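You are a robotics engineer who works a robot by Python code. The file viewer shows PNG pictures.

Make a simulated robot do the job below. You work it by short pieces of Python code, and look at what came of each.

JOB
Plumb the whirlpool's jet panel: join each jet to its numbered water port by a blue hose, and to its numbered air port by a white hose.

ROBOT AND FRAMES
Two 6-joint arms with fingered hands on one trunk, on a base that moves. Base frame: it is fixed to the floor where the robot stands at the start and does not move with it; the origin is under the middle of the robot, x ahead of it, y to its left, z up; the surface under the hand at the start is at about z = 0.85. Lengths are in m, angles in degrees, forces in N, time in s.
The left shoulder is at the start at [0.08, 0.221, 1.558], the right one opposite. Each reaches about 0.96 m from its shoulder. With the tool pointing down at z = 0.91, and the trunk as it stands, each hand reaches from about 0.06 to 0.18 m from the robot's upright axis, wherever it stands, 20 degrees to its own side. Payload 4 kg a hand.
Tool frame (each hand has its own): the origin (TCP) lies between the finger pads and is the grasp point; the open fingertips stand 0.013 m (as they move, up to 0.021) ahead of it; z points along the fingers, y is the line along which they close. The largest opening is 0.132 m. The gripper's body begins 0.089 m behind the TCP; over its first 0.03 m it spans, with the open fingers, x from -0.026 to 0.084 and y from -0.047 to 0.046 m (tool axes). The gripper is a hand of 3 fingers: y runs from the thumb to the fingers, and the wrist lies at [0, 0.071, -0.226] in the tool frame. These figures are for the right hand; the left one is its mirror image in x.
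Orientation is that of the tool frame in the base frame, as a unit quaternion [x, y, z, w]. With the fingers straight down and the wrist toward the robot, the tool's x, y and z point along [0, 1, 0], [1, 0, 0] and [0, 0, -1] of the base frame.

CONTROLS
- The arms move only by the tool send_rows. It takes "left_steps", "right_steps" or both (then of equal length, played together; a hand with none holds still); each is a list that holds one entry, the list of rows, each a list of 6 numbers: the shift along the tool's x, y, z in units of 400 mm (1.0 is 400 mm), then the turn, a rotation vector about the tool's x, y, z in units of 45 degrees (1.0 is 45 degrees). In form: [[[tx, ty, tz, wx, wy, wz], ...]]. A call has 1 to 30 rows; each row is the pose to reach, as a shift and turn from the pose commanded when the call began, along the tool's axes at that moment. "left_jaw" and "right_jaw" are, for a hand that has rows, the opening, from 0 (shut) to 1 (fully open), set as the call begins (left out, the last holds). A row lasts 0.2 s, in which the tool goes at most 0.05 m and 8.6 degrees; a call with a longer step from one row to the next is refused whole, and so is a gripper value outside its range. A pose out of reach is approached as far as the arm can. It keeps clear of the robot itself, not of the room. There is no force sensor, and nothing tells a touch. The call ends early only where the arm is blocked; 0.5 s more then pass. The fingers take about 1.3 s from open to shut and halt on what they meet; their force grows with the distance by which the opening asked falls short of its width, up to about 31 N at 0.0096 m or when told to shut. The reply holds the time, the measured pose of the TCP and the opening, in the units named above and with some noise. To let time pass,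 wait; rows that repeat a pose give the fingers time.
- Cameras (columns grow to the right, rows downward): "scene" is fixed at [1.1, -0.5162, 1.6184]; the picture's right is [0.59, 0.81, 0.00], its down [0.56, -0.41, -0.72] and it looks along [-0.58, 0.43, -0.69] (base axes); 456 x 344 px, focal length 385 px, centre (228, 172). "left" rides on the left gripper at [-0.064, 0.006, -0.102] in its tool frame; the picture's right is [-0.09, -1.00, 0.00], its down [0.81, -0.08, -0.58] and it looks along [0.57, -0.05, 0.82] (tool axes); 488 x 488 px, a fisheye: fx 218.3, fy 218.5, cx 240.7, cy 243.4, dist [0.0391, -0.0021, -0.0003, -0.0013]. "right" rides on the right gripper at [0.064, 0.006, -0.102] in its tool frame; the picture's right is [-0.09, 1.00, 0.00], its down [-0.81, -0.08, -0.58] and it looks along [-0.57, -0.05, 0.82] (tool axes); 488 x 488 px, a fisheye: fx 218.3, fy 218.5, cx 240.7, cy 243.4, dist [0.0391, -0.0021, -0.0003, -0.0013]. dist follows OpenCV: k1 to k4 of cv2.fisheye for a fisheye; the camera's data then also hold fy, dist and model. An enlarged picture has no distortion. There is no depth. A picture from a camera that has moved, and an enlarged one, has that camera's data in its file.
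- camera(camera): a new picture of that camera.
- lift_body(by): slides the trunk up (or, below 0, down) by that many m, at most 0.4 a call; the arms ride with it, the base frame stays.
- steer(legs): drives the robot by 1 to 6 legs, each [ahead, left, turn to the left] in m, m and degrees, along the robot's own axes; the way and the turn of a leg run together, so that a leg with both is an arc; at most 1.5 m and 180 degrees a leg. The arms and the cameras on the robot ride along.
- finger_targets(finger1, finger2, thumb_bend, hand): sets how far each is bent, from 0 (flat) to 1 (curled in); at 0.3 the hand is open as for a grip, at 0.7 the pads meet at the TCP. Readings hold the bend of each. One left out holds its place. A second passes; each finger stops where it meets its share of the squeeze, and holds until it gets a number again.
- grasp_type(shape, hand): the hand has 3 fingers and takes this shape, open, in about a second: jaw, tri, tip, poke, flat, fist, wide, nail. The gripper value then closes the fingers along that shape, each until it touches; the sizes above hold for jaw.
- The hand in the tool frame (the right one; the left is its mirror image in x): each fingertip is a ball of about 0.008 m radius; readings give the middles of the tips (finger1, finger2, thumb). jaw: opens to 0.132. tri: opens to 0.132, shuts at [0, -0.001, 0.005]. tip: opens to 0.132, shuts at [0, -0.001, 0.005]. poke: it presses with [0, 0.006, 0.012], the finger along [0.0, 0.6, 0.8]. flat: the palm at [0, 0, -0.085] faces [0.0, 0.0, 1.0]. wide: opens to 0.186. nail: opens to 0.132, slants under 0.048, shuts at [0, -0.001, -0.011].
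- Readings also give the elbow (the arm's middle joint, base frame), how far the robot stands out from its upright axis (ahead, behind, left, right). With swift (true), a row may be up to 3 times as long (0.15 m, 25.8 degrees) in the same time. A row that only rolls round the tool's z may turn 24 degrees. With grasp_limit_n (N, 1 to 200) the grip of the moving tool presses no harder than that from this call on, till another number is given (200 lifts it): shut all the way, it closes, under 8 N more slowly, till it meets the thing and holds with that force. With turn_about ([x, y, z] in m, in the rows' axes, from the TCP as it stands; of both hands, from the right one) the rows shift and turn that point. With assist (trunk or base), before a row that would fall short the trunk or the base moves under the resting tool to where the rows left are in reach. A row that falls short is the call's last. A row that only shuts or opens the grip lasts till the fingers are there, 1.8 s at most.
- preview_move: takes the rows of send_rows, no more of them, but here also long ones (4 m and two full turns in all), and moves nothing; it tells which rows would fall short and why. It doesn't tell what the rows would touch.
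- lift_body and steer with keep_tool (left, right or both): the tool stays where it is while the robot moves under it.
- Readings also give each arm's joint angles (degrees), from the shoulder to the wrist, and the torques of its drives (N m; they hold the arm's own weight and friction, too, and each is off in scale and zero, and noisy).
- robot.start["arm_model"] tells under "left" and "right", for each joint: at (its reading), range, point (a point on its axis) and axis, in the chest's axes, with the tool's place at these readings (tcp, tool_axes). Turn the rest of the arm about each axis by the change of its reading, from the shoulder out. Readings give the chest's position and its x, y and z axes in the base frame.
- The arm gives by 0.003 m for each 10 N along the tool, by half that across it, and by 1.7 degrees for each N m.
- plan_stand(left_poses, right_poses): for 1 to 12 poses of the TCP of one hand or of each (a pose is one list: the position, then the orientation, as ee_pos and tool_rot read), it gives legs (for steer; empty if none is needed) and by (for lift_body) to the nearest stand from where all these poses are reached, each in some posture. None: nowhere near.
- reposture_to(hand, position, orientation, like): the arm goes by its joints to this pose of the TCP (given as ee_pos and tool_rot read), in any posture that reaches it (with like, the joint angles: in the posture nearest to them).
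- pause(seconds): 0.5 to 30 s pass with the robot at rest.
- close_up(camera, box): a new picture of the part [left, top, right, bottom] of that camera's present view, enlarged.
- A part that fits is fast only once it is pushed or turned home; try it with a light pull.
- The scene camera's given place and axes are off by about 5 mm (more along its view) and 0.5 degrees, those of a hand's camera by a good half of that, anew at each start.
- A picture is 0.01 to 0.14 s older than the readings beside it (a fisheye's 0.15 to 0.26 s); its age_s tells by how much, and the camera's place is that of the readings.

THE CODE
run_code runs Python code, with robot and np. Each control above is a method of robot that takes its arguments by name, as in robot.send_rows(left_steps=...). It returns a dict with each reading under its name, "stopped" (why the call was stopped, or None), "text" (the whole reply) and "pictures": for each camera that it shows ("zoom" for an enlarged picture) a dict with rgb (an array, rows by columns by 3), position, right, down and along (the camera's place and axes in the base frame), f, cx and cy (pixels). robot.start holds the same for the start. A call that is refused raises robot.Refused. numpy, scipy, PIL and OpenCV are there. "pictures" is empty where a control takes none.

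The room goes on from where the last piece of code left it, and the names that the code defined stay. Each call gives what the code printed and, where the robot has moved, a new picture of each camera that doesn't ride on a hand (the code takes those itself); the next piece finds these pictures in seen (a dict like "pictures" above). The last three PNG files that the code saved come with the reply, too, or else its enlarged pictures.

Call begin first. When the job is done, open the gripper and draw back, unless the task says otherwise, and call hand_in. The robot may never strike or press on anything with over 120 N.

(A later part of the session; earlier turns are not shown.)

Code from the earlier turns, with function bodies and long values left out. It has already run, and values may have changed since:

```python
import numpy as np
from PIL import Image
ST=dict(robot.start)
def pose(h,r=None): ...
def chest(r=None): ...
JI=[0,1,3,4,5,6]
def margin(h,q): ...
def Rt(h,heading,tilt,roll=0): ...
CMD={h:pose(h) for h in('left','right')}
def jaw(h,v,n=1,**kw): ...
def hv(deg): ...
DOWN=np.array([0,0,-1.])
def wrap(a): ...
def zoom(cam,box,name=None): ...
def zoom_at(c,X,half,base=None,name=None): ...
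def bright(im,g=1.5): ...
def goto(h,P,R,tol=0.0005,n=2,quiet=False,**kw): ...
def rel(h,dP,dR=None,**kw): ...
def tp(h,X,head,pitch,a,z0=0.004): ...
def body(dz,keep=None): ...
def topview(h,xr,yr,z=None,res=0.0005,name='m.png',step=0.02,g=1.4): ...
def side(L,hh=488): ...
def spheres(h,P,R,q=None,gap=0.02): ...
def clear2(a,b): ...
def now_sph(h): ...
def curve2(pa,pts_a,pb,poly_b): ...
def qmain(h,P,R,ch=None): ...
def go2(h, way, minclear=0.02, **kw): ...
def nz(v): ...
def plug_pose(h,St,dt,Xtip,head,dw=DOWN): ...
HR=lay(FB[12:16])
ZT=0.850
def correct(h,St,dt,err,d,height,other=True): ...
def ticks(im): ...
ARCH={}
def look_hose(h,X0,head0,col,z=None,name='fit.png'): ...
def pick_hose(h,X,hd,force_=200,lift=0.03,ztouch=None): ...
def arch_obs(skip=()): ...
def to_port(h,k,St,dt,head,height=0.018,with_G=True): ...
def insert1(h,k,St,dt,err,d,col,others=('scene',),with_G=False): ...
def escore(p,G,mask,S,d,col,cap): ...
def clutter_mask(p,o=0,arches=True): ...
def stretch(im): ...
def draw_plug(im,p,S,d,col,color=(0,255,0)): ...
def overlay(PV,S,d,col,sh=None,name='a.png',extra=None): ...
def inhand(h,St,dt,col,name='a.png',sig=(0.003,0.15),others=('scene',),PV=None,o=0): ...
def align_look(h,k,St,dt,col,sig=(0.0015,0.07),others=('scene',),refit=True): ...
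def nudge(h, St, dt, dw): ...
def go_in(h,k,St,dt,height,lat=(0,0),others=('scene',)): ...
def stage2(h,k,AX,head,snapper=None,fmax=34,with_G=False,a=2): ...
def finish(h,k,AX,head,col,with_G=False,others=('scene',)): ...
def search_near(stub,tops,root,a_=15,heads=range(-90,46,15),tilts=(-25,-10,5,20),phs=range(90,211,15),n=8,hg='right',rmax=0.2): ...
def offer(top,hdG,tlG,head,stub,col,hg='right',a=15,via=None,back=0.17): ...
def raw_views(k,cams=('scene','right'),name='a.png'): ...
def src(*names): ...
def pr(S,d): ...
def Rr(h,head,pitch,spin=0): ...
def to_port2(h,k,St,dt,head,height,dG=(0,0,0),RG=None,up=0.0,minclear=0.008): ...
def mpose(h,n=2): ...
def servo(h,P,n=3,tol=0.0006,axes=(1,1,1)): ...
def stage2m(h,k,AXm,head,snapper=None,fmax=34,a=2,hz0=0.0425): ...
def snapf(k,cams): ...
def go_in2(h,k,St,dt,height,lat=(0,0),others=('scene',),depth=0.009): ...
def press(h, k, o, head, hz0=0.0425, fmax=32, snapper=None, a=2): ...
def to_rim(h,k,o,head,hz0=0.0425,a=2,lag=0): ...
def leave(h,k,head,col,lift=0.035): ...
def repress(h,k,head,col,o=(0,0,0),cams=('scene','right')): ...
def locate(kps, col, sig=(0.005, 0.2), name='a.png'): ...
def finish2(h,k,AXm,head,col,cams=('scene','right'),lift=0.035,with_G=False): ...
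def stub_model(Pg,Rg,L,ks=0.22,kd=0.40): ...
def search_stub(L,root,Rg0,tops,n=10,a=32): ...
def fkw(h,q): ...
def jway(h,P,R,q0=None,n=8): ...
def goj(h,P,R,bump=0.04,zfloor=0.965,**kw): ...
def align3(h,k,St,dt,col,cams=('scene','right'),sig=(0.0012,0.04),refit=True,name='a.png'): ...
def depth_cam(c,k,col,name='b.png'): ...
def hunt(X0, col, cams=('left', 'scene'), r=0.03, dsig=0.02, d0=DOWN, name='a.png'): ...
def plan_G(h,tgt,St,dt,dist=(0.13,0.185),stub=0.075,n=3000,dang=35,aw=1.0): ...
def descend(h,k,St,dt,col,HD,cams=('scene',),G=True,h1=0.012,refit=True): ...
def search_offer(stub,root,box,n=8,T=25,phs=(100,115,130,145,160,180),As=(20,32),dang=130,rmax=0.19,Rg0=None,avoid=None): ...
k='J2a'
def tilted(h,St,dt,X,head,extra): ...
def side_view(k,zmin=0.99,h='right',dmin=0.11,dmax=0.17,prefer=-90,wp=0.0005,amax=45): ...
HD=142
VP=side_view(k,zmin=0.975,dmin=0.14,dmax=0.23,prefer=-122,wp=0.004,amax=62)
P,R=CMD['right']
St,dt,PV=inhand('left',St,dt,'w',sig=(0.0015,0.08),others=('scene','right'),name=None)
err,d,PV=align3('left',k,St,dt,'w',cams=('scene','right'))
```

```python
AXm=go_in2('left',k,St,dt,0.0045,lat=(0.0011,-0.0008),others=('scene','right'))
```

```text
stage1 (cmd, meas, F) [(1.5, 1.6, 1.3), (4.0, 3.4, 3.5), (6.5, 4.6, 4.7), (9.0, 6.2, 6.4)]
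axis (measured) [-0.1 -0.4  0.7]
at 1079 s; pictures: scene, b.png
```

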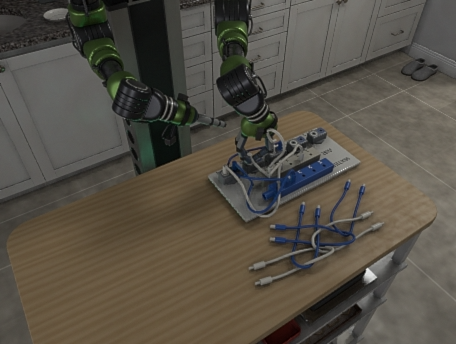

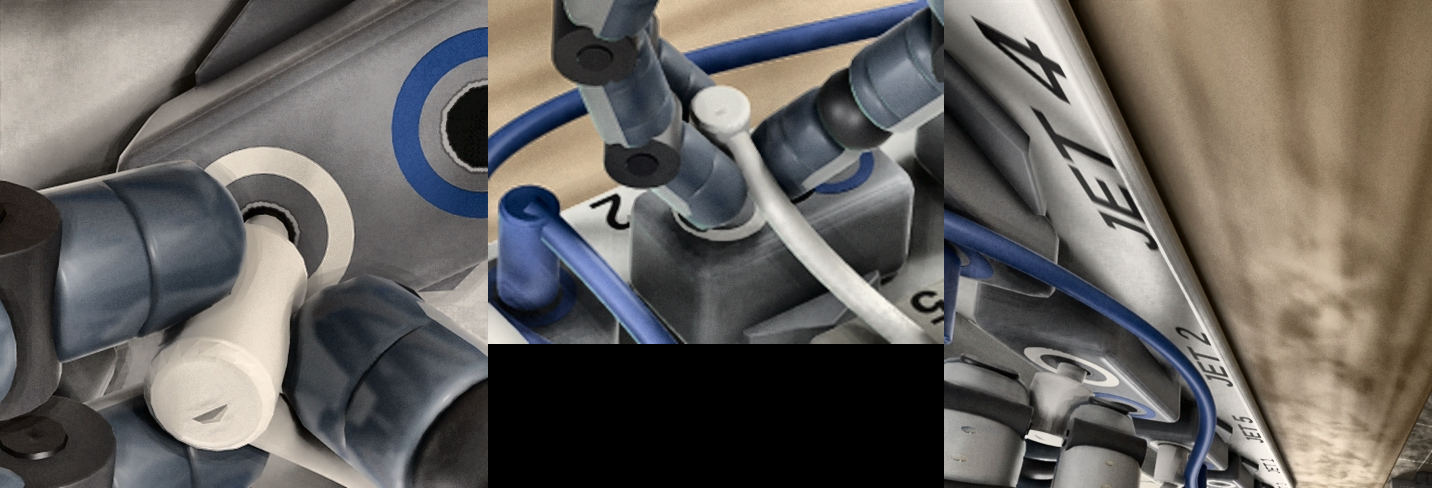

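```python
S,d,PV=finish2('left',k,AXm,HD,'w',cams=('scene','right'))
```

```text
servo [-1.4 -0.1 -1.3]
press (tips above face, F, x, y) [(39.0, 9.0, 0.6, -0.8), (38.5, 13.0, 0.3, -0.0), (36.8, 16.0, -1.1, 0.1), (37.0, 22.0, -0.3, 1.7), (35.9, 23.0, 1.7, -0.9), (34.3, 22.0, -0.6, 1.0), (34.2, 24.0, -0.8, 1.7), (33.5, 26.0, 1.2, 0.9), (32.0, 27.0, -1.2, -1.5), (31.8, 30.0, -1.1, -1.2), (32.3, 29.0, 1.5, 0.7), (32.3, 29.0, 1.5, 0.6), (31.9, 27.0, 0.2, -0.3)]
J2a shoulder above face 5.3 mm tilt [-3.1  0.2] [0.51 0.42] ['J2w']
at 1101 s; pictures: scene, b.png, a.png
```

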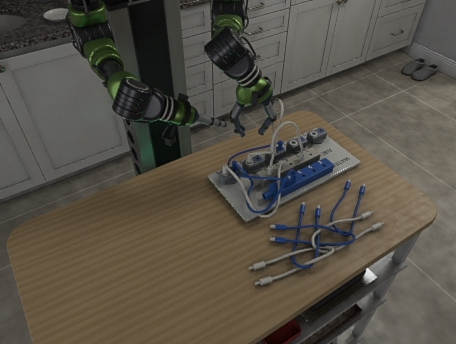

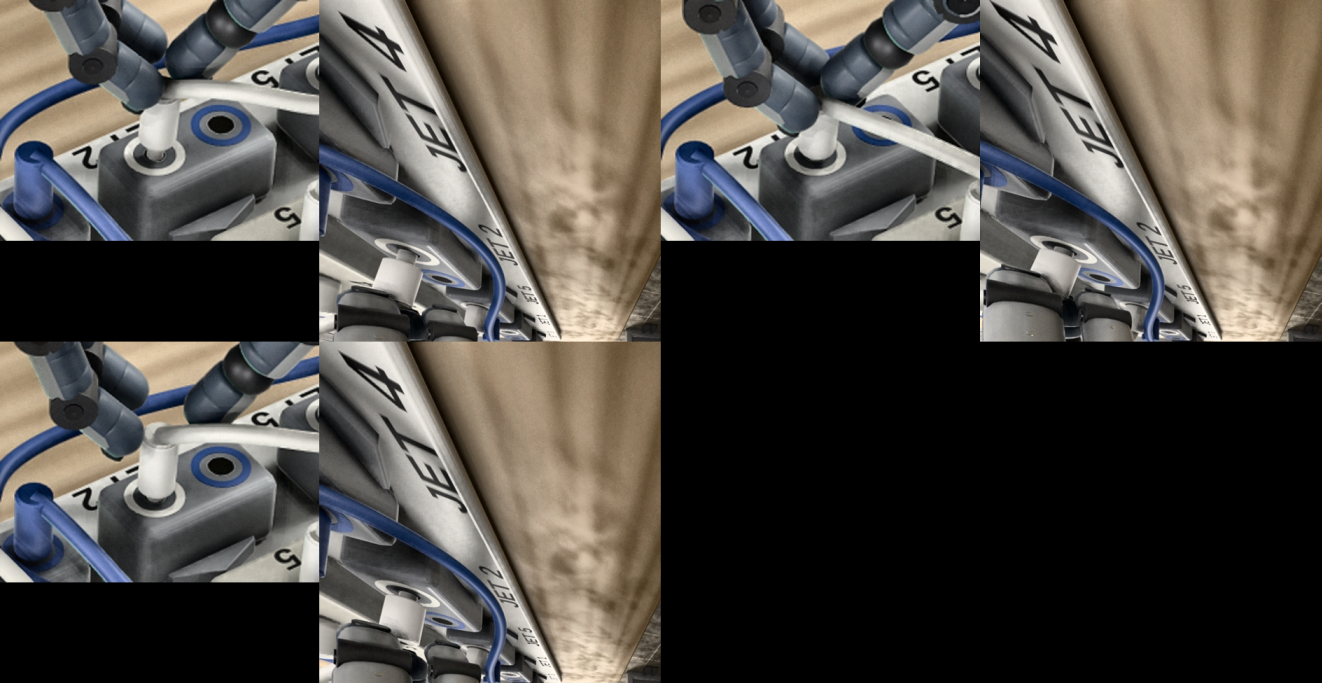

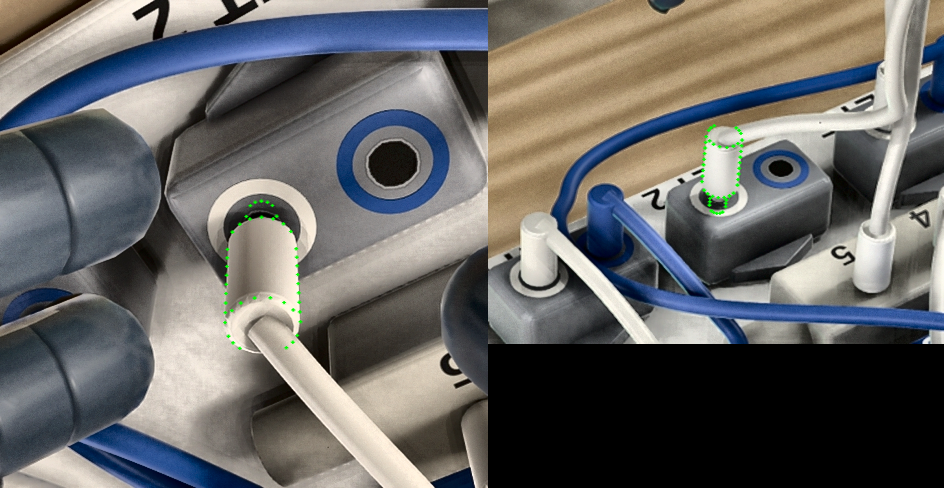

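```python
S,d,PV=repress('left',k,HD,'w',o=(-0.001,0,0))
```

```text
servo [0.3 0.4 0.7]
press (tips above face, F, x, y) [(36.9, 5.0, -0.5, -0.1), (36.9, 9.0, -0.7, -0.4), (35.4, 11.0, 0.5, -0.3), (31.5, 11.0, 1.0, 0.7), (29.6, 13.0, 1.6, 1.1), (29.3, 15.0, 0.6, -0.2), (29.2, 20.0, 0.6, -0.3)]
J2a shoulder above face -2.5 mm tilt [ 4.1 -1.7] [0.47 0.41] ['J2w']
at 1117 s; pictures: scene, b.png, a.png
```

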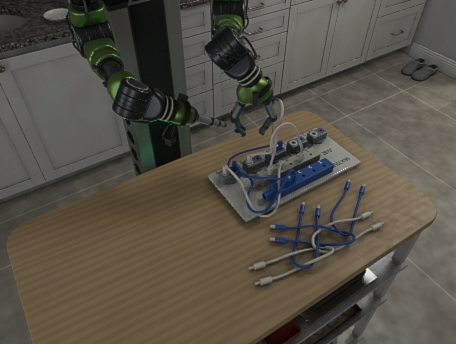

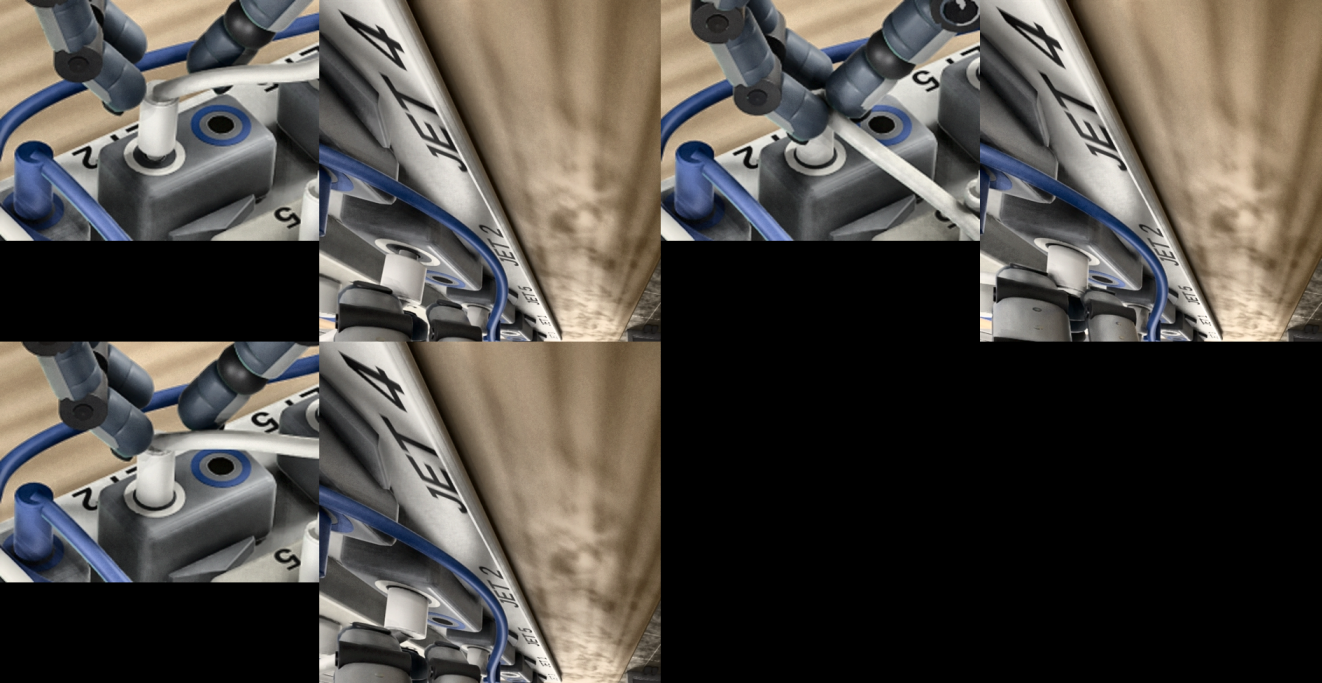

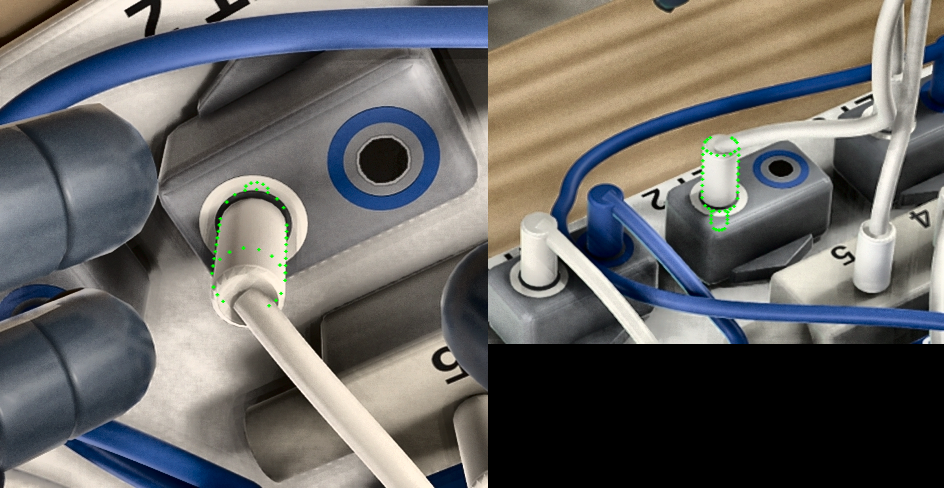

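```python
P,R=CMD['right']; go2('right',[(P+[0,-0.08,0.05],R),(np.array([0.52,-0.30,1.12]),Rt('right',-45,-5))],step=0.03)
P,R=CMD['left']; go2('left',[(P+0.05*hv(180)+[0,0,0.02],R),(P+0.07*hv(170)+[0,0,0.09],Rt('left',130,-10)),(np.array([0.48,0.17,1.12]),Rt('left',110,-10))],step=0.02,jaw=0.3)
go2('left',(np.array([0.58,0.17,1.13]),Rt('left',110,0)),jaw=1.0)
p1=topview('left',(0.42,0.74),(-0.12,0.28),z=0.8935,res=0.0006,name='m.png')
s1=zoom_at('scene',[0.57,0.05,0.97],62); pl=zoom_at('left',[0.57,0.05,0.97],90); Image.fromarray(side([ticks(bright(s['rgb'],1.4)) for s in(s1,pl)])).save('c.png')
```

```text
right at [ 0.5192 -0.3015  1.1204] err mm [-0.8 -1.5  0.4] ang 0.2 gap 0.132 q [  20.   16.  114.   40. -109.  138.]
left at [0.4798 0.169  1.1195] err mm [-0.2 -1.  -0.5] ang 0.4 gap 0.0397 q [  -7.    2.  133.  -10.  -95. -154.]
left at [0.5789 0.1712 1.1296] err mm [-1.1  1.2 -0.4] ang 0.3 gap 0.1306 q [ -10.   18.  113.  -18.  -95. -158.]
at 1125 s; pictures: scene, m.png, c.png
```

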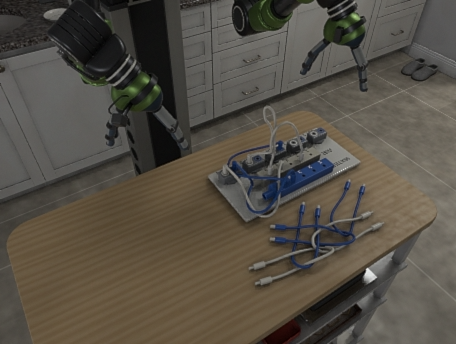

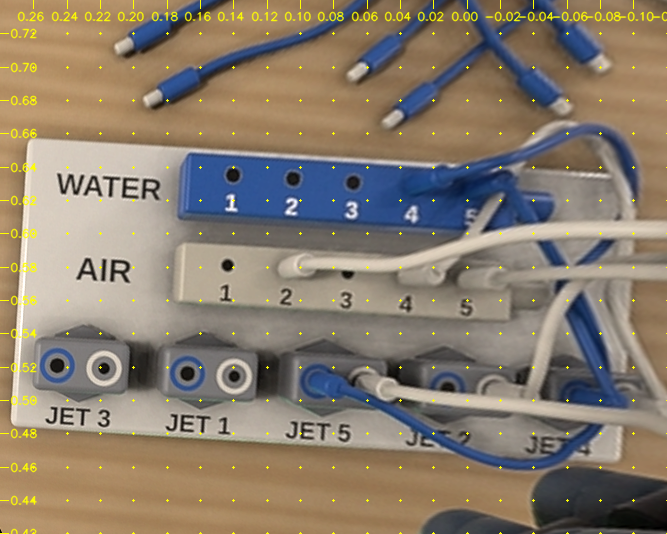

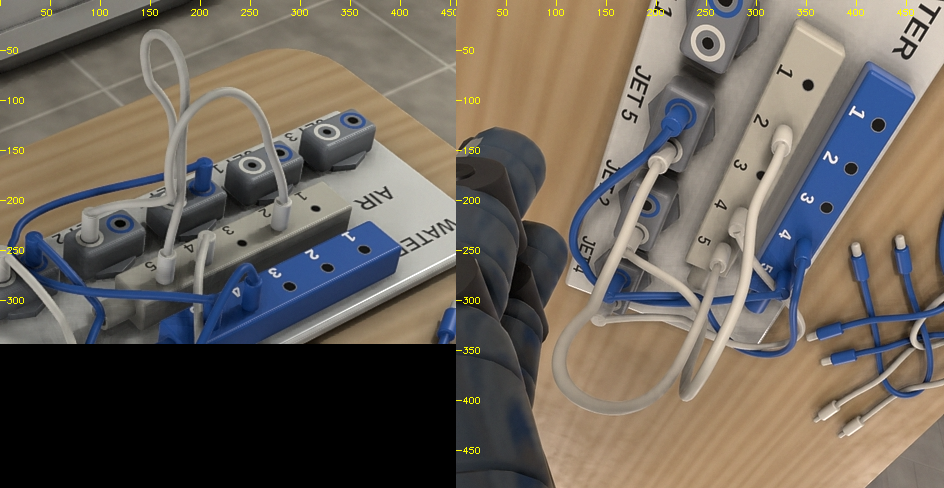

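```python
a3=curve2(pl,[(326,148),(308,180),(296,220),(292,260),(284,305),(268,355),(247,390),(232,396),(230,378),(240,335),(238,303),(215,280),(175,255)],s1,[(283,202),(279,170),(271,132),(255,103),(228,90),(200,98),(180,125),(170,160),(170,200),(150,206),(120,208),(93,213)])
print(a3); ARCH['A2']=np.vstack([HR['A2'],a3,HR['J2a']]); ao=arch_obs()
cc,CC=chest()
for X_,hd in (((0.755,0.055),-50),((0.745,0.072),-60),((0.735,0.095),-72),((0.745,-0.058),-50)):
  for dz in (0,-0.05,-0.1,-0.15):
    P,R=tp('right',np.r_[X_,ZT+0.01],hd,0,90); q=qmain('right',P,R,(cc+[0,0,dz],CC))
    if q is None: print(X_,dz,None); continue
    sp=spheres('right',P-[0,0,dz],R,q,0.02); sp=(sp[0]+[0,0,dz],sp[1])
    print(X_,dz,np.round(q[JI]),round(margin('right',q)),round(clear2(sp,ao),3))
```

```text
[[ 0.5795  0.1061  0.9188]
 [ 0.5749  0.0978  0.9549]
 [ 0.5754  0.0864  0.9847]
 [ 0.5799  0.0742  1.0057]
 [ 0.5836  0.06    1.0265]
 [ 0.5844  0.0422  1.0468]
 [ 0.5806  0.0244  1.0575]
 [ 0.578  -0.0091  1.0364]
 [ 0.5735 -0.0056  1.0272]
 [ 0.572  -0.0057  0.9906]
 [ 0.5643 -0.0031  0.9646]
 [ 0.5444 -0.005   0.9472]
 [ 0.5111 -0.0151  0.9232]]
(0.755, 0.055) 0 None
(0.755, 0.055) -0.05 None
(0.755, 0.055) -0.1 None
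(0.755, 0.055) -0.15 [-20.  55.  29.  17. -47. 153.] 19 0.011
(0.745, 0.072) 0 None
(0.745, 0.072) -0.05 None
(0.745, 0.072) -0.1 None
(0.745, 0.072) -0.15 [-23.  52.  34.   6. -46. 171.] 1 -0.011
(0.735, 0.095) 0 None
(0.735, 0.095) -0.05 None
(0.735, 0.095) -0.1 None
(0.735, 0.095) -0.15 [ -27.   52.   33.   -8.  -46. -168.] 4 -0.017
(0.745, -0.058) 0 None
(0.745, -0.058) -0.05 [-11.  52.  16.  32. -36. 130.] 14 0.019
(0.745, -0.058) -0.1 [-11.  43.  42.  23. -52. 142.] 30 0.019
(0.745, -0.058) -0.15 [-11.  42.  53.  21. -60. 146.] 26 0.019
at 1125 s; pictures: none, as the robot has not moved
```

```python
go2('left',(np.array([0.56,0.34,1.22]),Rt('left',115,-25)),step=0.04,jaw=0.3)
go2('right',[(np.array([0.62,-0.22,1.18]),Rt('right',-45,5)),(np.array([0.75,-0.06,1.19]),Rt('right',-48,15))],step=0.04,jaw=0.25)
body(-0.17)
X=np.array([0.755,0.055,ZT+0.005])
go2('right',tp('right',X+[0,0,.07],-50,0,82),step=0.02,minclear=0.01)
print('arch clearance',clear2(now_sph('right'),arch_obs()))
X,hd=look_hose('right',X,-50,'b',z=ZT+0.0045)
```

```text
left at [0.5572 0.3403 1.2197] err mm [-2.8  0.3 -0.3] ang 0.4 gap 0.0448 q [  26.   23.  122.   20. -101. -160.]
right at [ 0.7507 -0.0576  1.1887] err mm [ 0.7  2.4 -1.3] ang 0.2 gap 0.0327 q [-15.  44.  79.   6. -81. 149.]
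chest [0.0042, 0.0009, 1.3338] None
right at [0.7543 0.0565 0.9293] err mm [-0.3  1.1  0.3] ang 0.2 gap 0.0327 q [-23.  48.  55.   5. -63. 159.]
arch clearance 0.005128424856373481
hose [0.7524 0.053  0.8545] heading -52.5 score 1.44
at 1136 s; pictures: scene, fit.png
```

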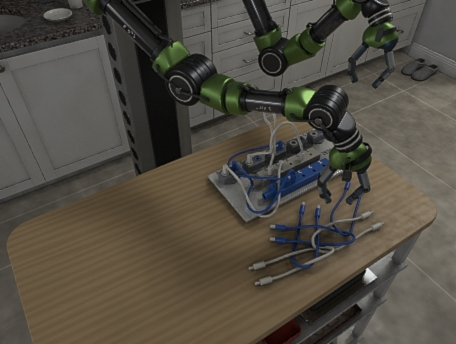

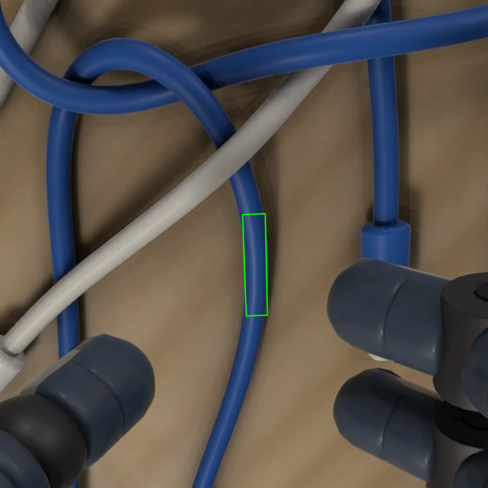

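```python
pick_hose('right',X,hd,force_=14,lift=0.025)
L=[]
for dz in (0.04,0.05):
    body(dz); L.append(bright(zoom('scene',[240,130,420,266])['rgb'],1.4))
Image.fromarray(side(L,344)).save('c.png'); print(pose('right')[0],ST['right_fingertips'])
```

```text
touch after 4 steps, lag 0.0031 tips z [0.8599 0.8595 0.8603]
closed [ 0.0076  0.0067 -0.0106]
lifted [ 0.0076  0.0067 -0.0106]
chest [0.0055, 0.0018, 1.3721] None
chest [0.0049, 0.0016, 1.4225] None
[0.7525 0.0511 0.9765] [[0.0123, 0.0076, 0.0063], [-0.012, 0.0067, 0.0057], [0.0006, -0.0095, 0.0047]]
at 1148 s; pictures: scene, c.png
```

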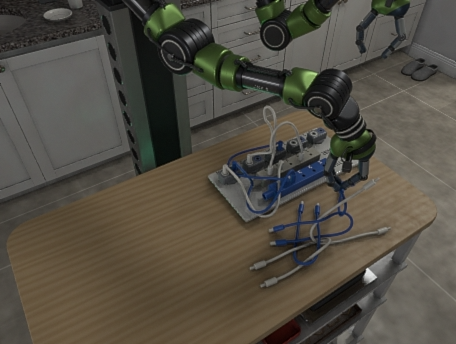

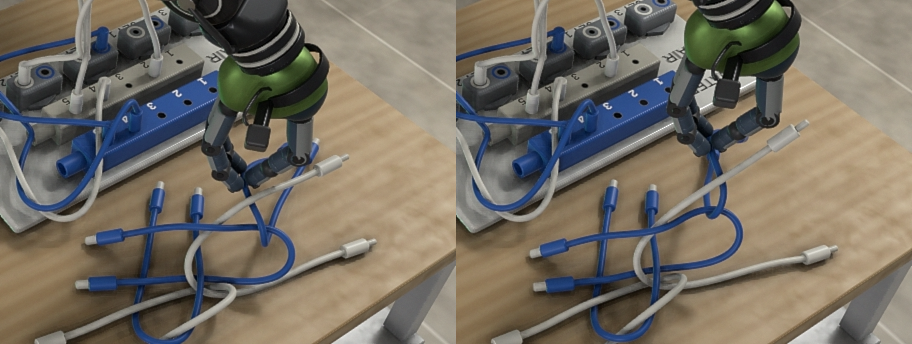

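```python
L=[]
for dP in ([0.02,-0.05,0.0],[0.01,-0.06,0.01],[0.0,-0.06,0.02]):
    rel('right',dP,step=0.012); L.append(bright(zoom('scene',[220,150,420,301])['rgb'],1.4))
Image.fromarray(side(L,344)).save('c.png'); print(pose('right')[0],ST['right_fingertips'])
```

```text
[ 0.7791 -0.1193  1.0081] [[0.0123, 0.0076, 0.0063], [-0.012, 0.0067, 0.0057], [0.0006, -0.0095, 0.0047]]
at 1155 s; pictures: scene, c.png
```

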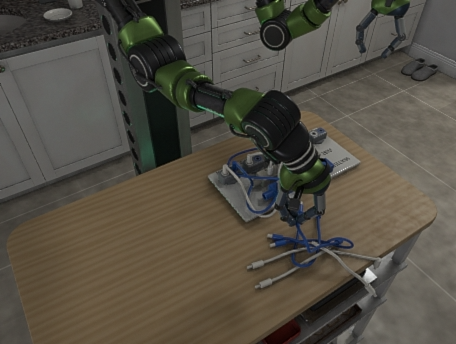

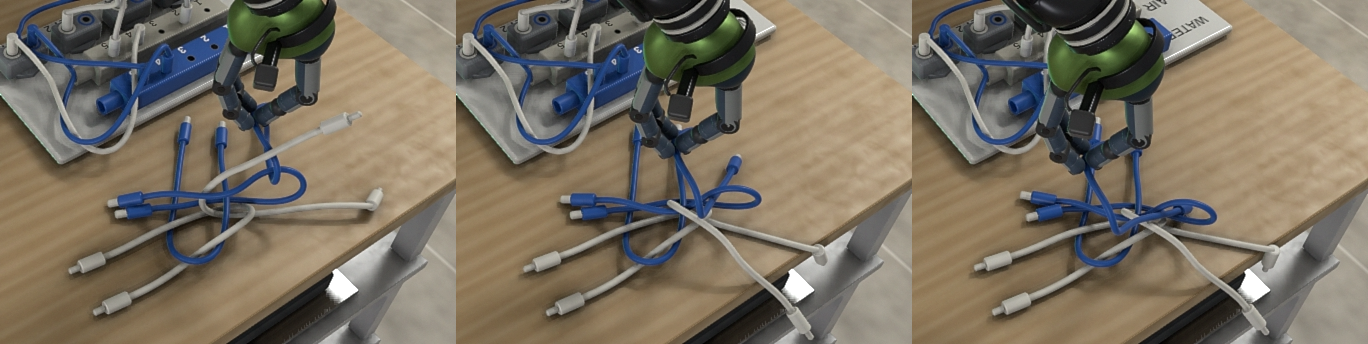

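```python
s1=zoom('scene',[260,205,390,303]); pr_=zoom_at('right',[0.83,-0.03,0.87],100)
Image.fromarray(side([ticks(bright(s['rgb'],1.4)) for s in(s1,pr_)])).save('c.png')
```

```text
at 1155 s; pictures: c.png
```

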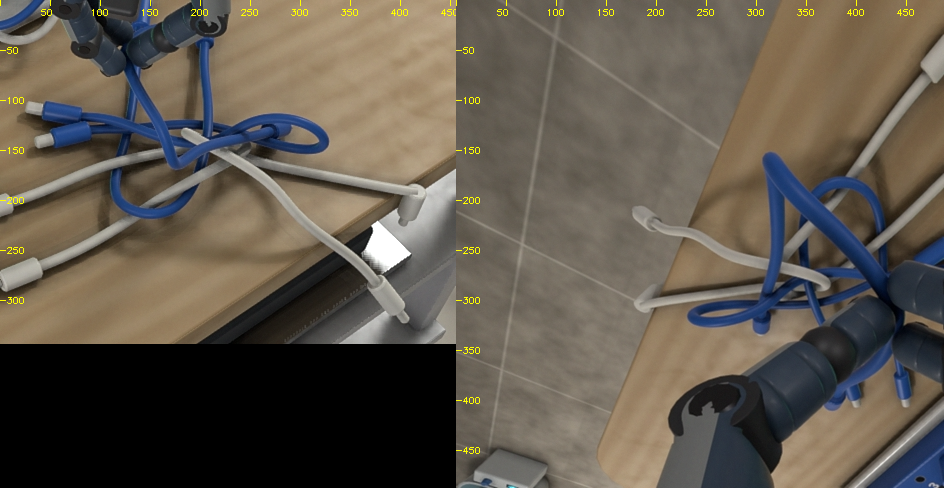

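```python
L=[]
for dP in ([-0.02,-0.05,0.01],[-0.03,-0.05,0.02],[-0.03,-0.05,0.02]):
    rel('right',dP,step=0.012); L.append(bright(zoom('scene',[190,150,400,308])['rgb'],1.4))
Image.fromarray(side(L,344)).save('c.png'); print(pose('right')[0],ST['right_fingertips'])
```

```text
[ 0.6986 -0.2692  1.0569] [[0.0123, 0.0076, 0.0063], [-0.012, 0.0067, 0.0057], [0.0006, -0.0095, 0.0047]]
at 1160 s; pictures: scene, c.png
```

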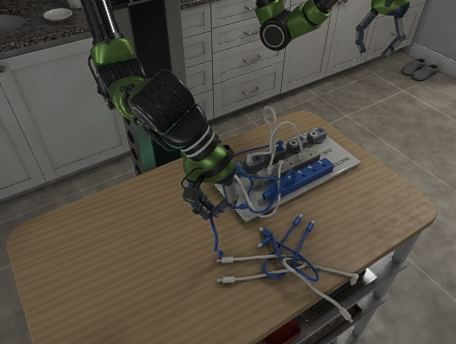

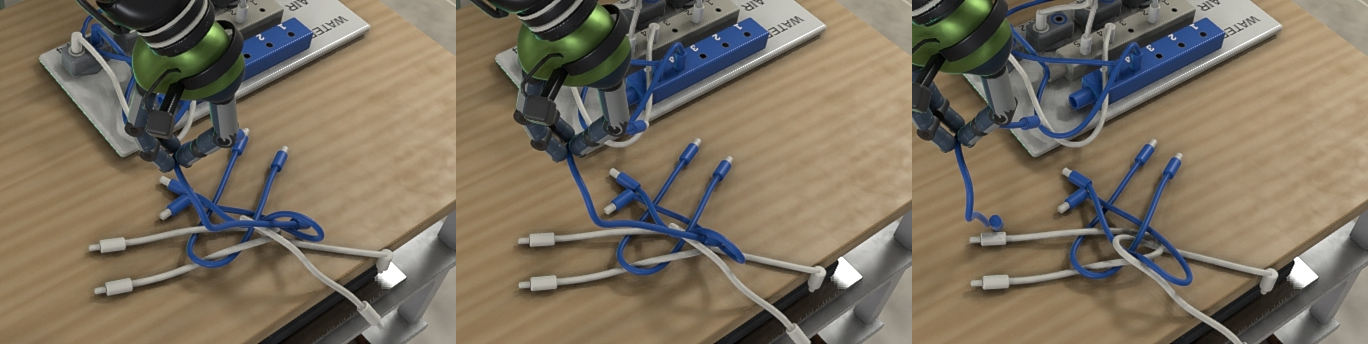

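```python
go2('right',[(np.array([0.58,-0.36,1.08]),Rt('right',-55,0)),(np.array([0.50,-0.45,1.0]),Rt('right',-55,0)),(np.array([0.47,-0.43,0.93]),Rt('right',-55,0))],step=0.015,astep=5)
a_=bright(zoom('scene',[30,150,230,301])['rgb'],1.4)
go2('right',(np.array([0.46,-0.42,0.885]),Rt('right',-55,0)),step=0.012)
b_=bright(zoom('scene',[30,150,230,301])['rgb'],1.4)
Image.fromarray(side([a_,b_,bright(zoom('scene',[210,200,390,336])['rgb'],1.4)],344)).save('c.png')
```

```text
right at [ 0.4677 -0.4286  0.9301] err mm [-2.3  1.4  0.1] ang 0.5 gap 0.0001 q [ 37.   7. 107.  38. -97. 118.]
right at [ 0.4565 -0.4187  0.8858] err mm [-3.5  1.3  0.8] ang 0.5 gap 0.0001 q [ 37.   3. 104.  38. -92. 115.]
at 1169 s; pictures: scene, c.png
```

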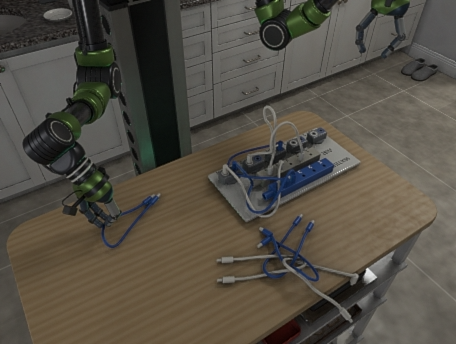

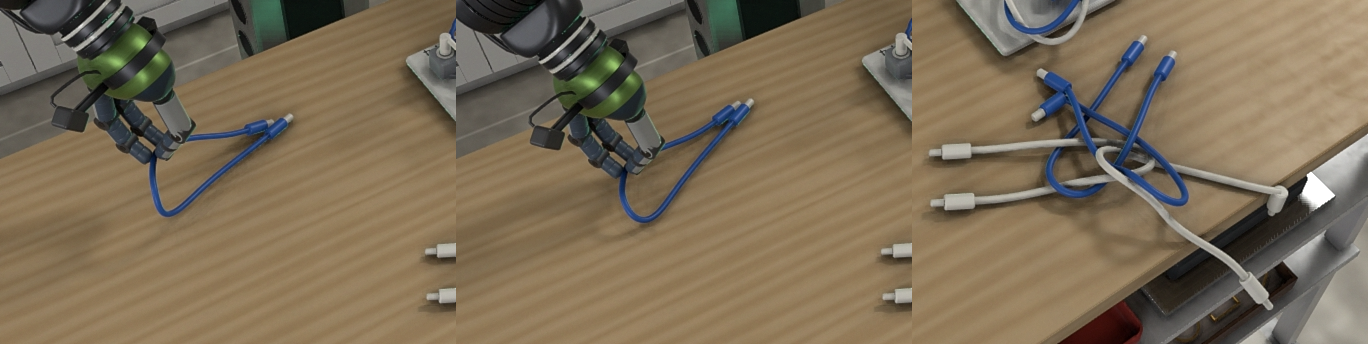

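```python
rel('right',[0,0,-0.016],step=0.008); jaw('right',0.2,n=4); rel('right',[0,0,0.06],step=0.02)
go2('right',[(np.array([0.62,-0.30,1.04]),Rt('right',-55,5)),(np.array([0.74,-0.17,1.03]),Rt('right',-55,15))],step=0.04,jaw=1.0)
p2=topview('right',(0.66,0.98),(-0.32,0.04),z=0.857,res=0.0005,name='m.png')
s1=zoom('scene',[235,205,375,310]); Image.fromarray(side([ticks(bright(s['rgb'],1.4)) for s in(s1,p2)])).save('c.png')
```

```text
right at [ 0.7369 -0.1719  1.0314] err mm [-3.1 -1.9  1.4] ang 0.2 gap 0.1318 q [ -6.  34.  83.   9. -75. 146.]
at 1177 s; pictures: scene, m.png, c.png
```

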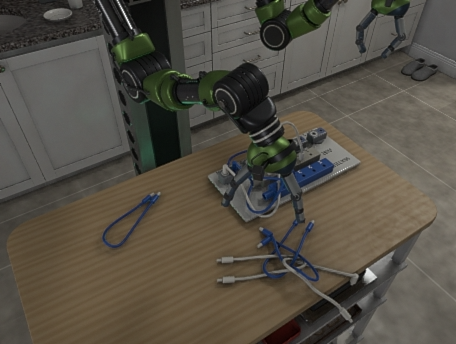

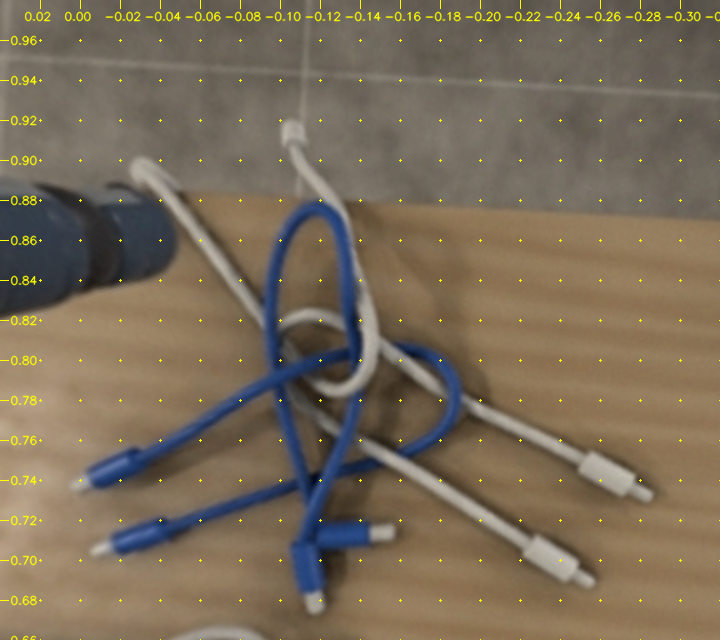

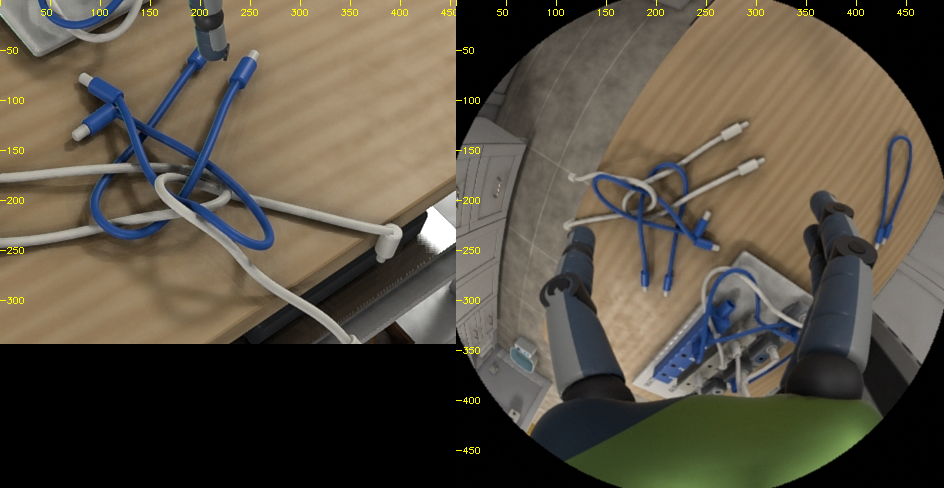

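```python
pr_=zoom_at('right',[0.79,-0.125,0.875],45); s1=zoom_at('scene',[0.79,-0.125,0.875],24)
Image.fromarray(side([ticks(bright(s['rgb'],1.4)) for s in(s1,pr_)])).save('c.png')
cc,CC=chest()
for hd in (-90,-80,-70):
  for dz in (0,-0.05,-0.1):
    for a in (90,75):
      P,R=tp('right',[0.785,-0.128,0.875],hd,0,a); q=qmain('right',P,R,(cc+[0,0,dz],CC)); print(hd,dz,a,None if q is None else (np.round(q[JI]),round(margin('right',q))))
```

```text
-90 0 90 (array([  -8.,   52.,   24.,   -9.,  -37., -167.]), 5)
-90 0 75 None
-90 -0.05 90 (array([  -8.,   47.,   42.,   -7.,  -50., -169.]), 3)
-90 -0.05 75 (array([ -13.,   52.,   32.,  -27.,  -49., -161.]), 11)
-90 -0.1 90 (array([  -8.,   47.,   52.,   -6.,  -59., -170.]), 2)
-90 -0.1 75 (array([ -13.,   49.,   45.,  -24.,  -59., -166.]), 6)
-80 0 90 (array([ -7.,  52.,  25.,   3., -37., 175.]), -3)
-80 0 75 (array([ -12.,   54.,   18.,  -24.,  -34., -168.]), 4)
-80 -0.05 90 (array([ -7.,  47.,  43.,   2., -50., 176.]), -4)
-80 -0.05 75 (array([ -12.,   47.,   41.,  -17.,  -49., -176.]), -4)
-80 -0.1 90 (array([ -7.,  46.,  52.,   2., -58., 177.]), -5)
-80 -0.1 75 (array([ -12.,   46.,   51.,  -15.,  -58., -179.]), -7)
-70 0 90 (array([ -6.,  53.,  22.,  15., -37., 157.]), 15)
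-70 0 75 (array([-11.,  48.,  31.,  -9., -37., 171.]), 1)
-70 -0.05 90 (array([ -6.,  47.,  42.,  12., -50., 162.]), 10)
-70 -0.05 75 (array([-11.,  44.,  46.,  -8., -49., 169.]), 3)
-70 -0.1 90 (array([ -6.,  47.,  51.,  10., -59., 164.]), 8)
-70 -0.1 75 (array([-11.,  44.,  55.,  -7., -57., 167.]), 5)
at 1177 s; pictures: c.png
```

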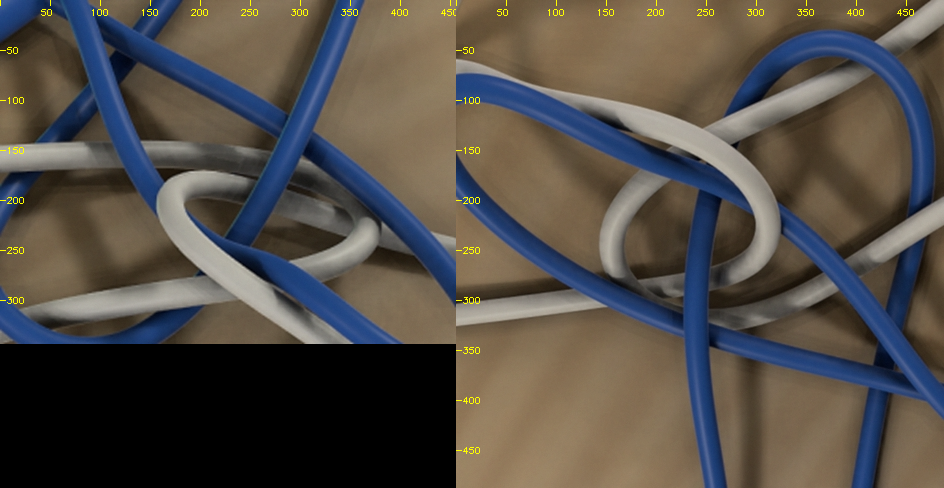

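```python
cu=curve2(pr_,[(200,122),(255,150),(290,180),(309,225),(298,257),(270,272),(215,288)],s1,[(330,340),(260,290),(215,255),(180,225),(172,200),(190,183),(230,185),(290,205),(340,222)]); print(cu)
cq=curve2(pr_,[(255,470),(243,340),(242,280),(250,215)],s1,[(355,0),(325,70),(295,140),(265,200),(240,240),(210,285)]); print(cq)
cp=curve2(pr_,[(430,340),(370,255),(330,215),(240,172),(100,118)],s1,[(75,0),(100,85),(130,150),(160,195),(210,245),(280,272),(370,335)]); print(cp)
```

```text
[[ 0.8134 -0.1521  0.8958]
 [ 0.8007 -0.1517  0.892 ]
 [ 0.7934 -0.1452  0.8771]
 [ 0.786  -0.1341  0.8579]
 [ 0.7837 -0.1273  0.8658]
 [ 0.7889 -0.1189  0.863 ]
 [ 0.8015 -0.1042  0.8543]]
[[ 0.768  -0.0626  0.8596]
 [ 0.7872 -0.0981  0.8639]
 [ 0.7944 -0.1133  0.8635]
 [ 0.8003 -0.1296  0.8616]]
[[ 0.7437 -0.1347  0.9002]
 [ 0.7653 -0.1468  0.9048]
 [ 0.7785 -0.1476  0.8928]
 [ 0.8038 -0.143   0.8797]
 [ 0.8334 -0.1416  0.8965]]
at 1177 s; pictures: none, as the robot has not moved
```

```python
body(-0.05)
X=np.array([0.790,-0.124,0.869]); P,R=tp('right',X,-69,0,90)
go2('right',(P+[0,0,0.06],R),jaw=0.038/0.132,step=0.02)
goto('right',P,R,step=0.012)
a_=bright(zoom_at('scene',X,40)['rgb'],1.4)
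jaw('right',0.0,n=9,grasp_limit_n=12); print(ST['right_fingertips'])
rel('right',[-0.015,-0.01,0.015],step=0.008)
b_=bright(zoom_at('scene',X,40)['rgb'],1.4); print(ST['right_fingertips'])
rel('right',[-0.04,-0.04,0.005],step=0.012)
Image.fromarray(side([a_,b_,bright(zoom_at('scene',X,90)['rgb'],1.4)],344)).save('c.png')
```

```text
chest [0.0057, 0.0003, 1.3734] None
right at [ 0.7881 -0.1237  0.9325] err mm [-1.9  0.3 -0.5] ang 0.1 gap 0.041 q [ -6.  47.  53.  11. -60. 164.]
right at [ 0.7905 -0.125   0.8736] err [ 0.5 -1.   0.6] ang 0.4 q [ -6.  49.  39.  13. -49. 160.]
[[0.0119, 0.016, 0.0052], [-0.0119, 0.0065, 0.0052], [0.0004, -0.0132, 0.0051]]
[[0.0118, 0.0153, 0.005], [-0.0119, 0.0065, 0.0052], [-0.0001, -0.0135, 0.0042]]
at 1188 s; pictures: scene, c.png
```

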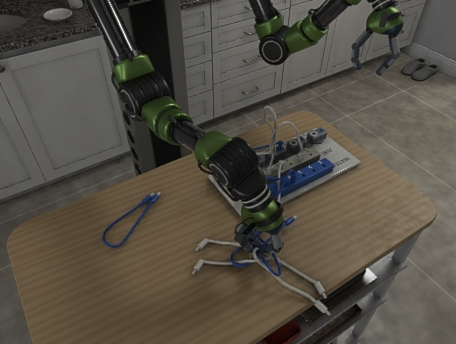

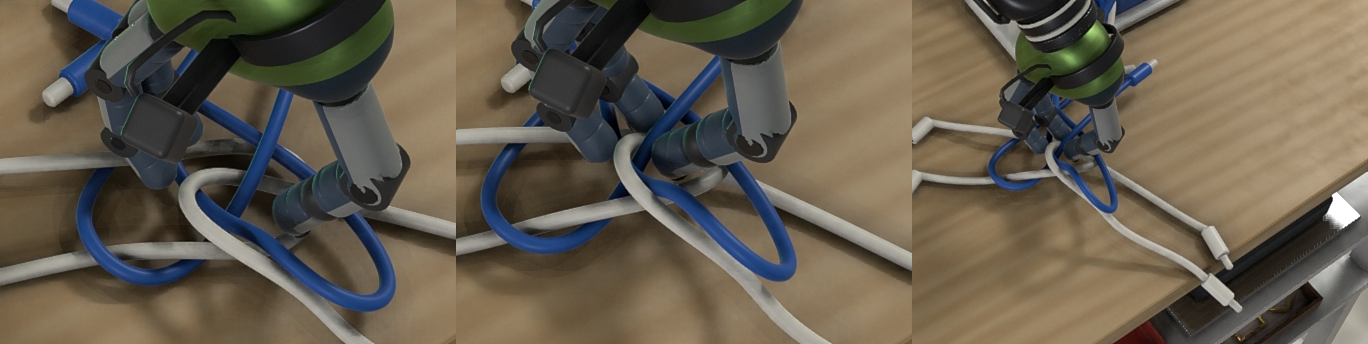

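```python
rel('right',[-0.03,-0.08,0.0],step=0.012); rel('right',[-0.05,-0.05,-0.012],step=0.012)
jaw('right',0.3,n=5); rel('right',[0,0,0.07],step=0.015)
body(0.08)
go2('right',(np.array([0.66,-0.28,1.08]),Rt('right',-55,10)),step=0.04,jaw=1.0)
p2=topview('right',(0.40,0.88),(-0.54,-0.10),z=0.857,res=0.0006,name='m.png')
s1=zoom('scene',[140,205,300,326]); Image.fromarray(side([ticks(bright(s['rgb'],1.4)) for s in(s1,zoom_at('right',[0.68,-0.3,0.86],100))])).save('c.png')
```

```text
chest [0.0033, 0.0003, 1.4545] None
right at [ 0.6598 -0.2803  1.0779] err mm [-0.2 -0.3 -2.1] ang 0.3 gap 0.1316 q [  8.  26.  99.  20. -89. 140.]
at 1199 s; pictures: scene, m.png, c.png
```

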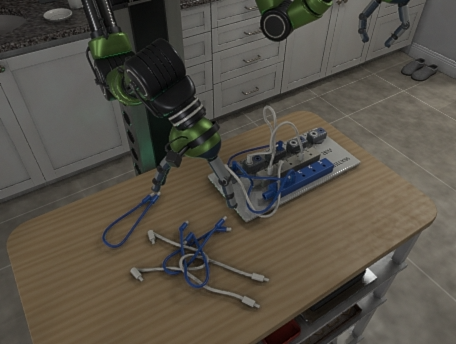

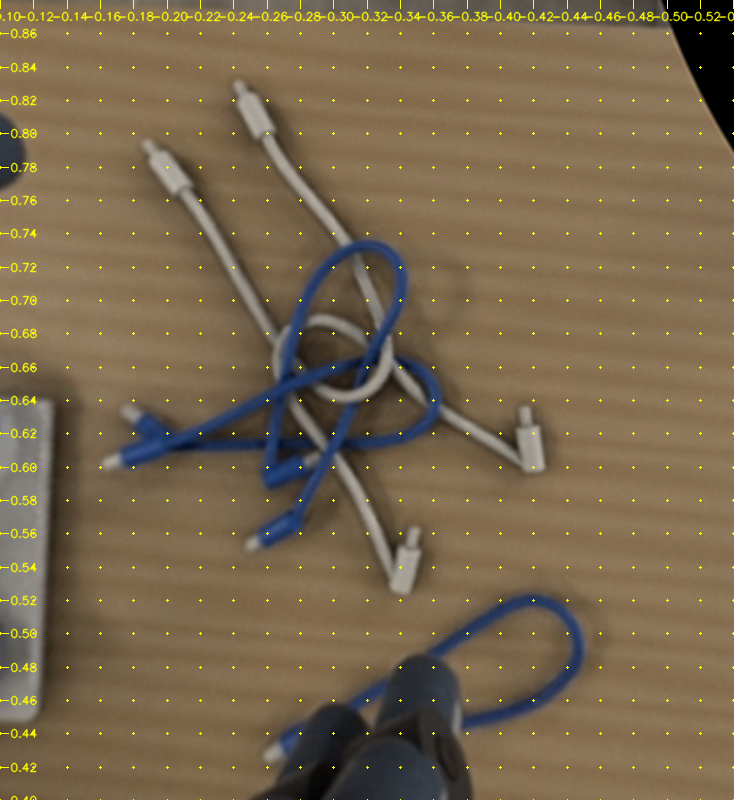

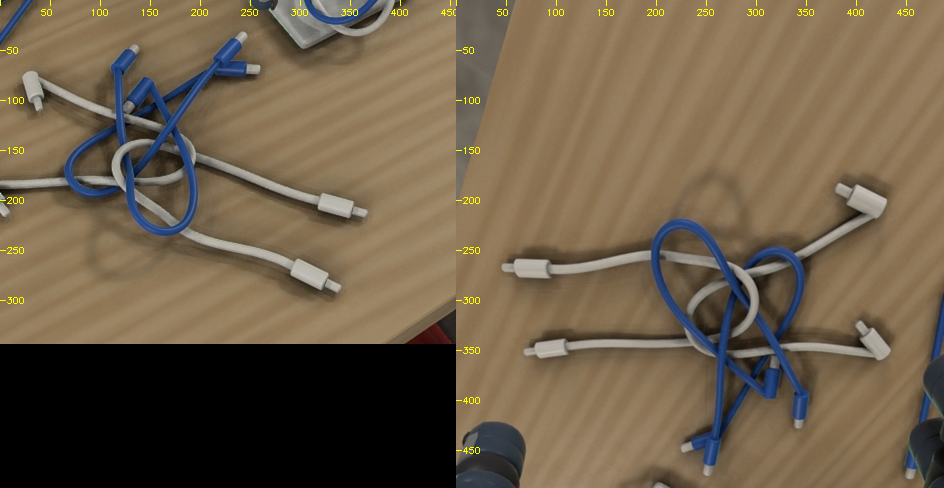

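```python
body(0.05)
go2('right',(np.array([0.46,-0.33,1.0]),Rt('right',-58,-5)),step=0.04,jaw=1.0)
p2=topview('right',(0.38,0.58),(-0.47,-0.23),res=0.0004,name='m.png')
```

```text
chest [0.0038, 0.0004, 1.5036] None
right at [ 0.4609 -0.3306  0.9988] err mm [ 0.9 -0.6 -1.2] ang 0.4 gap 0.1316 q [ 27.  -0. 113.  36. -92. 131.]
at 1202 s; pictures: scene, m.png
```

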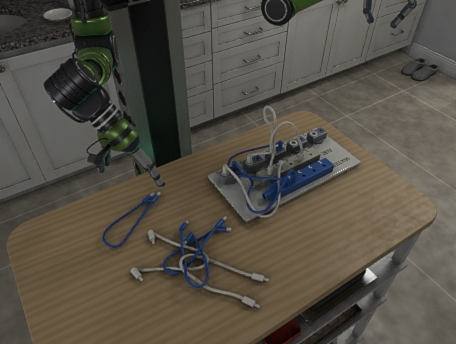

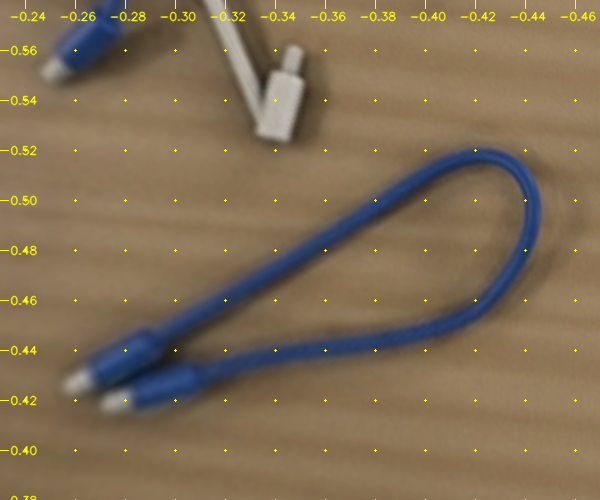

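```python
X=np.array([0.485,-0.357,ZT+0.004])
go2('right',tp('right',X+[0,0,.07],-58,0,80),jaw=0.25)
X,hd=look_hose('right',X,-58,'b')
pick_hose('right',X,hd,force_=14,lift=0.02)
go2('right',[(np.array([0.50,-0.38,0.97]),Rt('right',-58,0)),(np.array([0.52,-0.38,1.10]),Rt('right',-55,5)),(np.array([0.58,-0.36,1.22]),Rt('right',-50,10))],step=0.015,astep=5)
print(ST['right_fingertips']); Image.fromarray(bright(zoom('scene',[40,60,240,211])['rgb'],1.4)).save('c.png')
```

```text
right at [ 0.4851 -0.3568  0.9272] err mm [ 0.5 -0.4 -0.7] ang 0.4 gap 0.0605 q [ 24.  -5. 105.  29. -70. 118.]
hose [ 0.4837 -0.3578  0.8535] heading -58.0 score 1.58
touch after 4 steps, lag 0.0031 tips z [0.8584 0.8582 0.8599]
closed [ 0.0041  0.0044 -0.0067]
lifted [ 0.0014  0.002  -0.0031]
right at [ 0.5782 -0.3614  1.2202] err mm [-1.8 -1.4  0.2] ang 0.3 gap 0.0 q [  21.   28.  115.   32. -111.  136.]
[[0.0118, 0.0036, 0.0048], [-0.0125, 0.0028, 0.0059], [-0.0008, -0.0016, 0.0026]]
at 1220 s; pictures: scene, fit.png, c.png
```

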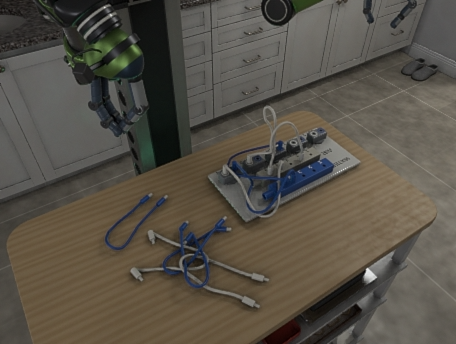

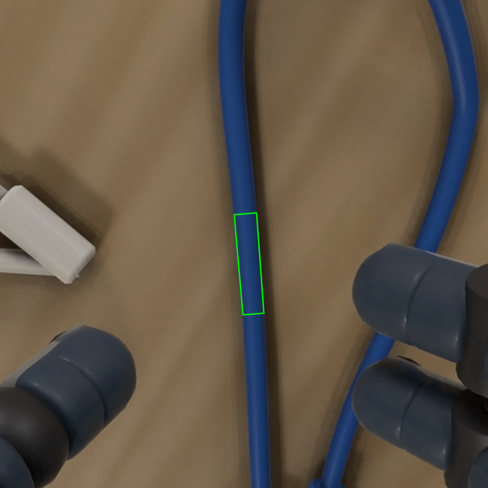

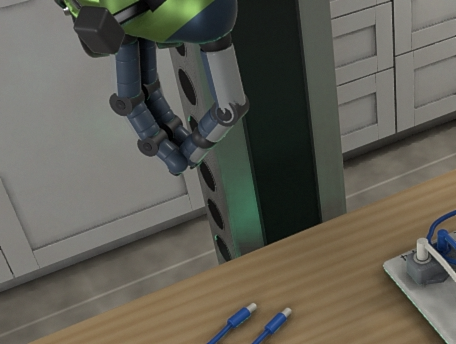

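```python
def held(h):
    t=np.array(ST[h+'_fingertips'])[:,1]; return (t[0]+t[1])/2-t[2]
go2('right',(np.array([0.48,-0.33,1.0]),Rt('right',-58,-5)),step=0.04,jaw=1.0)
p2=topview('right',(0.38,0.58),(-0.47,-0.23),res=0.0004,name='m.png')
s1=zoom('scene',[95,185,185,253]); Image.fromarray(ticks(bright(s1['rgb'],1.4))).save('c.png')
```

```text
right at [ 0.4769 -0.3304  0.999 ] err mm [-3.1 -0.4 -1. ] ang 0.2 gap 0.1323 q [ 26.   2. 110.  35. -91. 132.]
at 1224 s; pictures: scene, m.png, c.png
```

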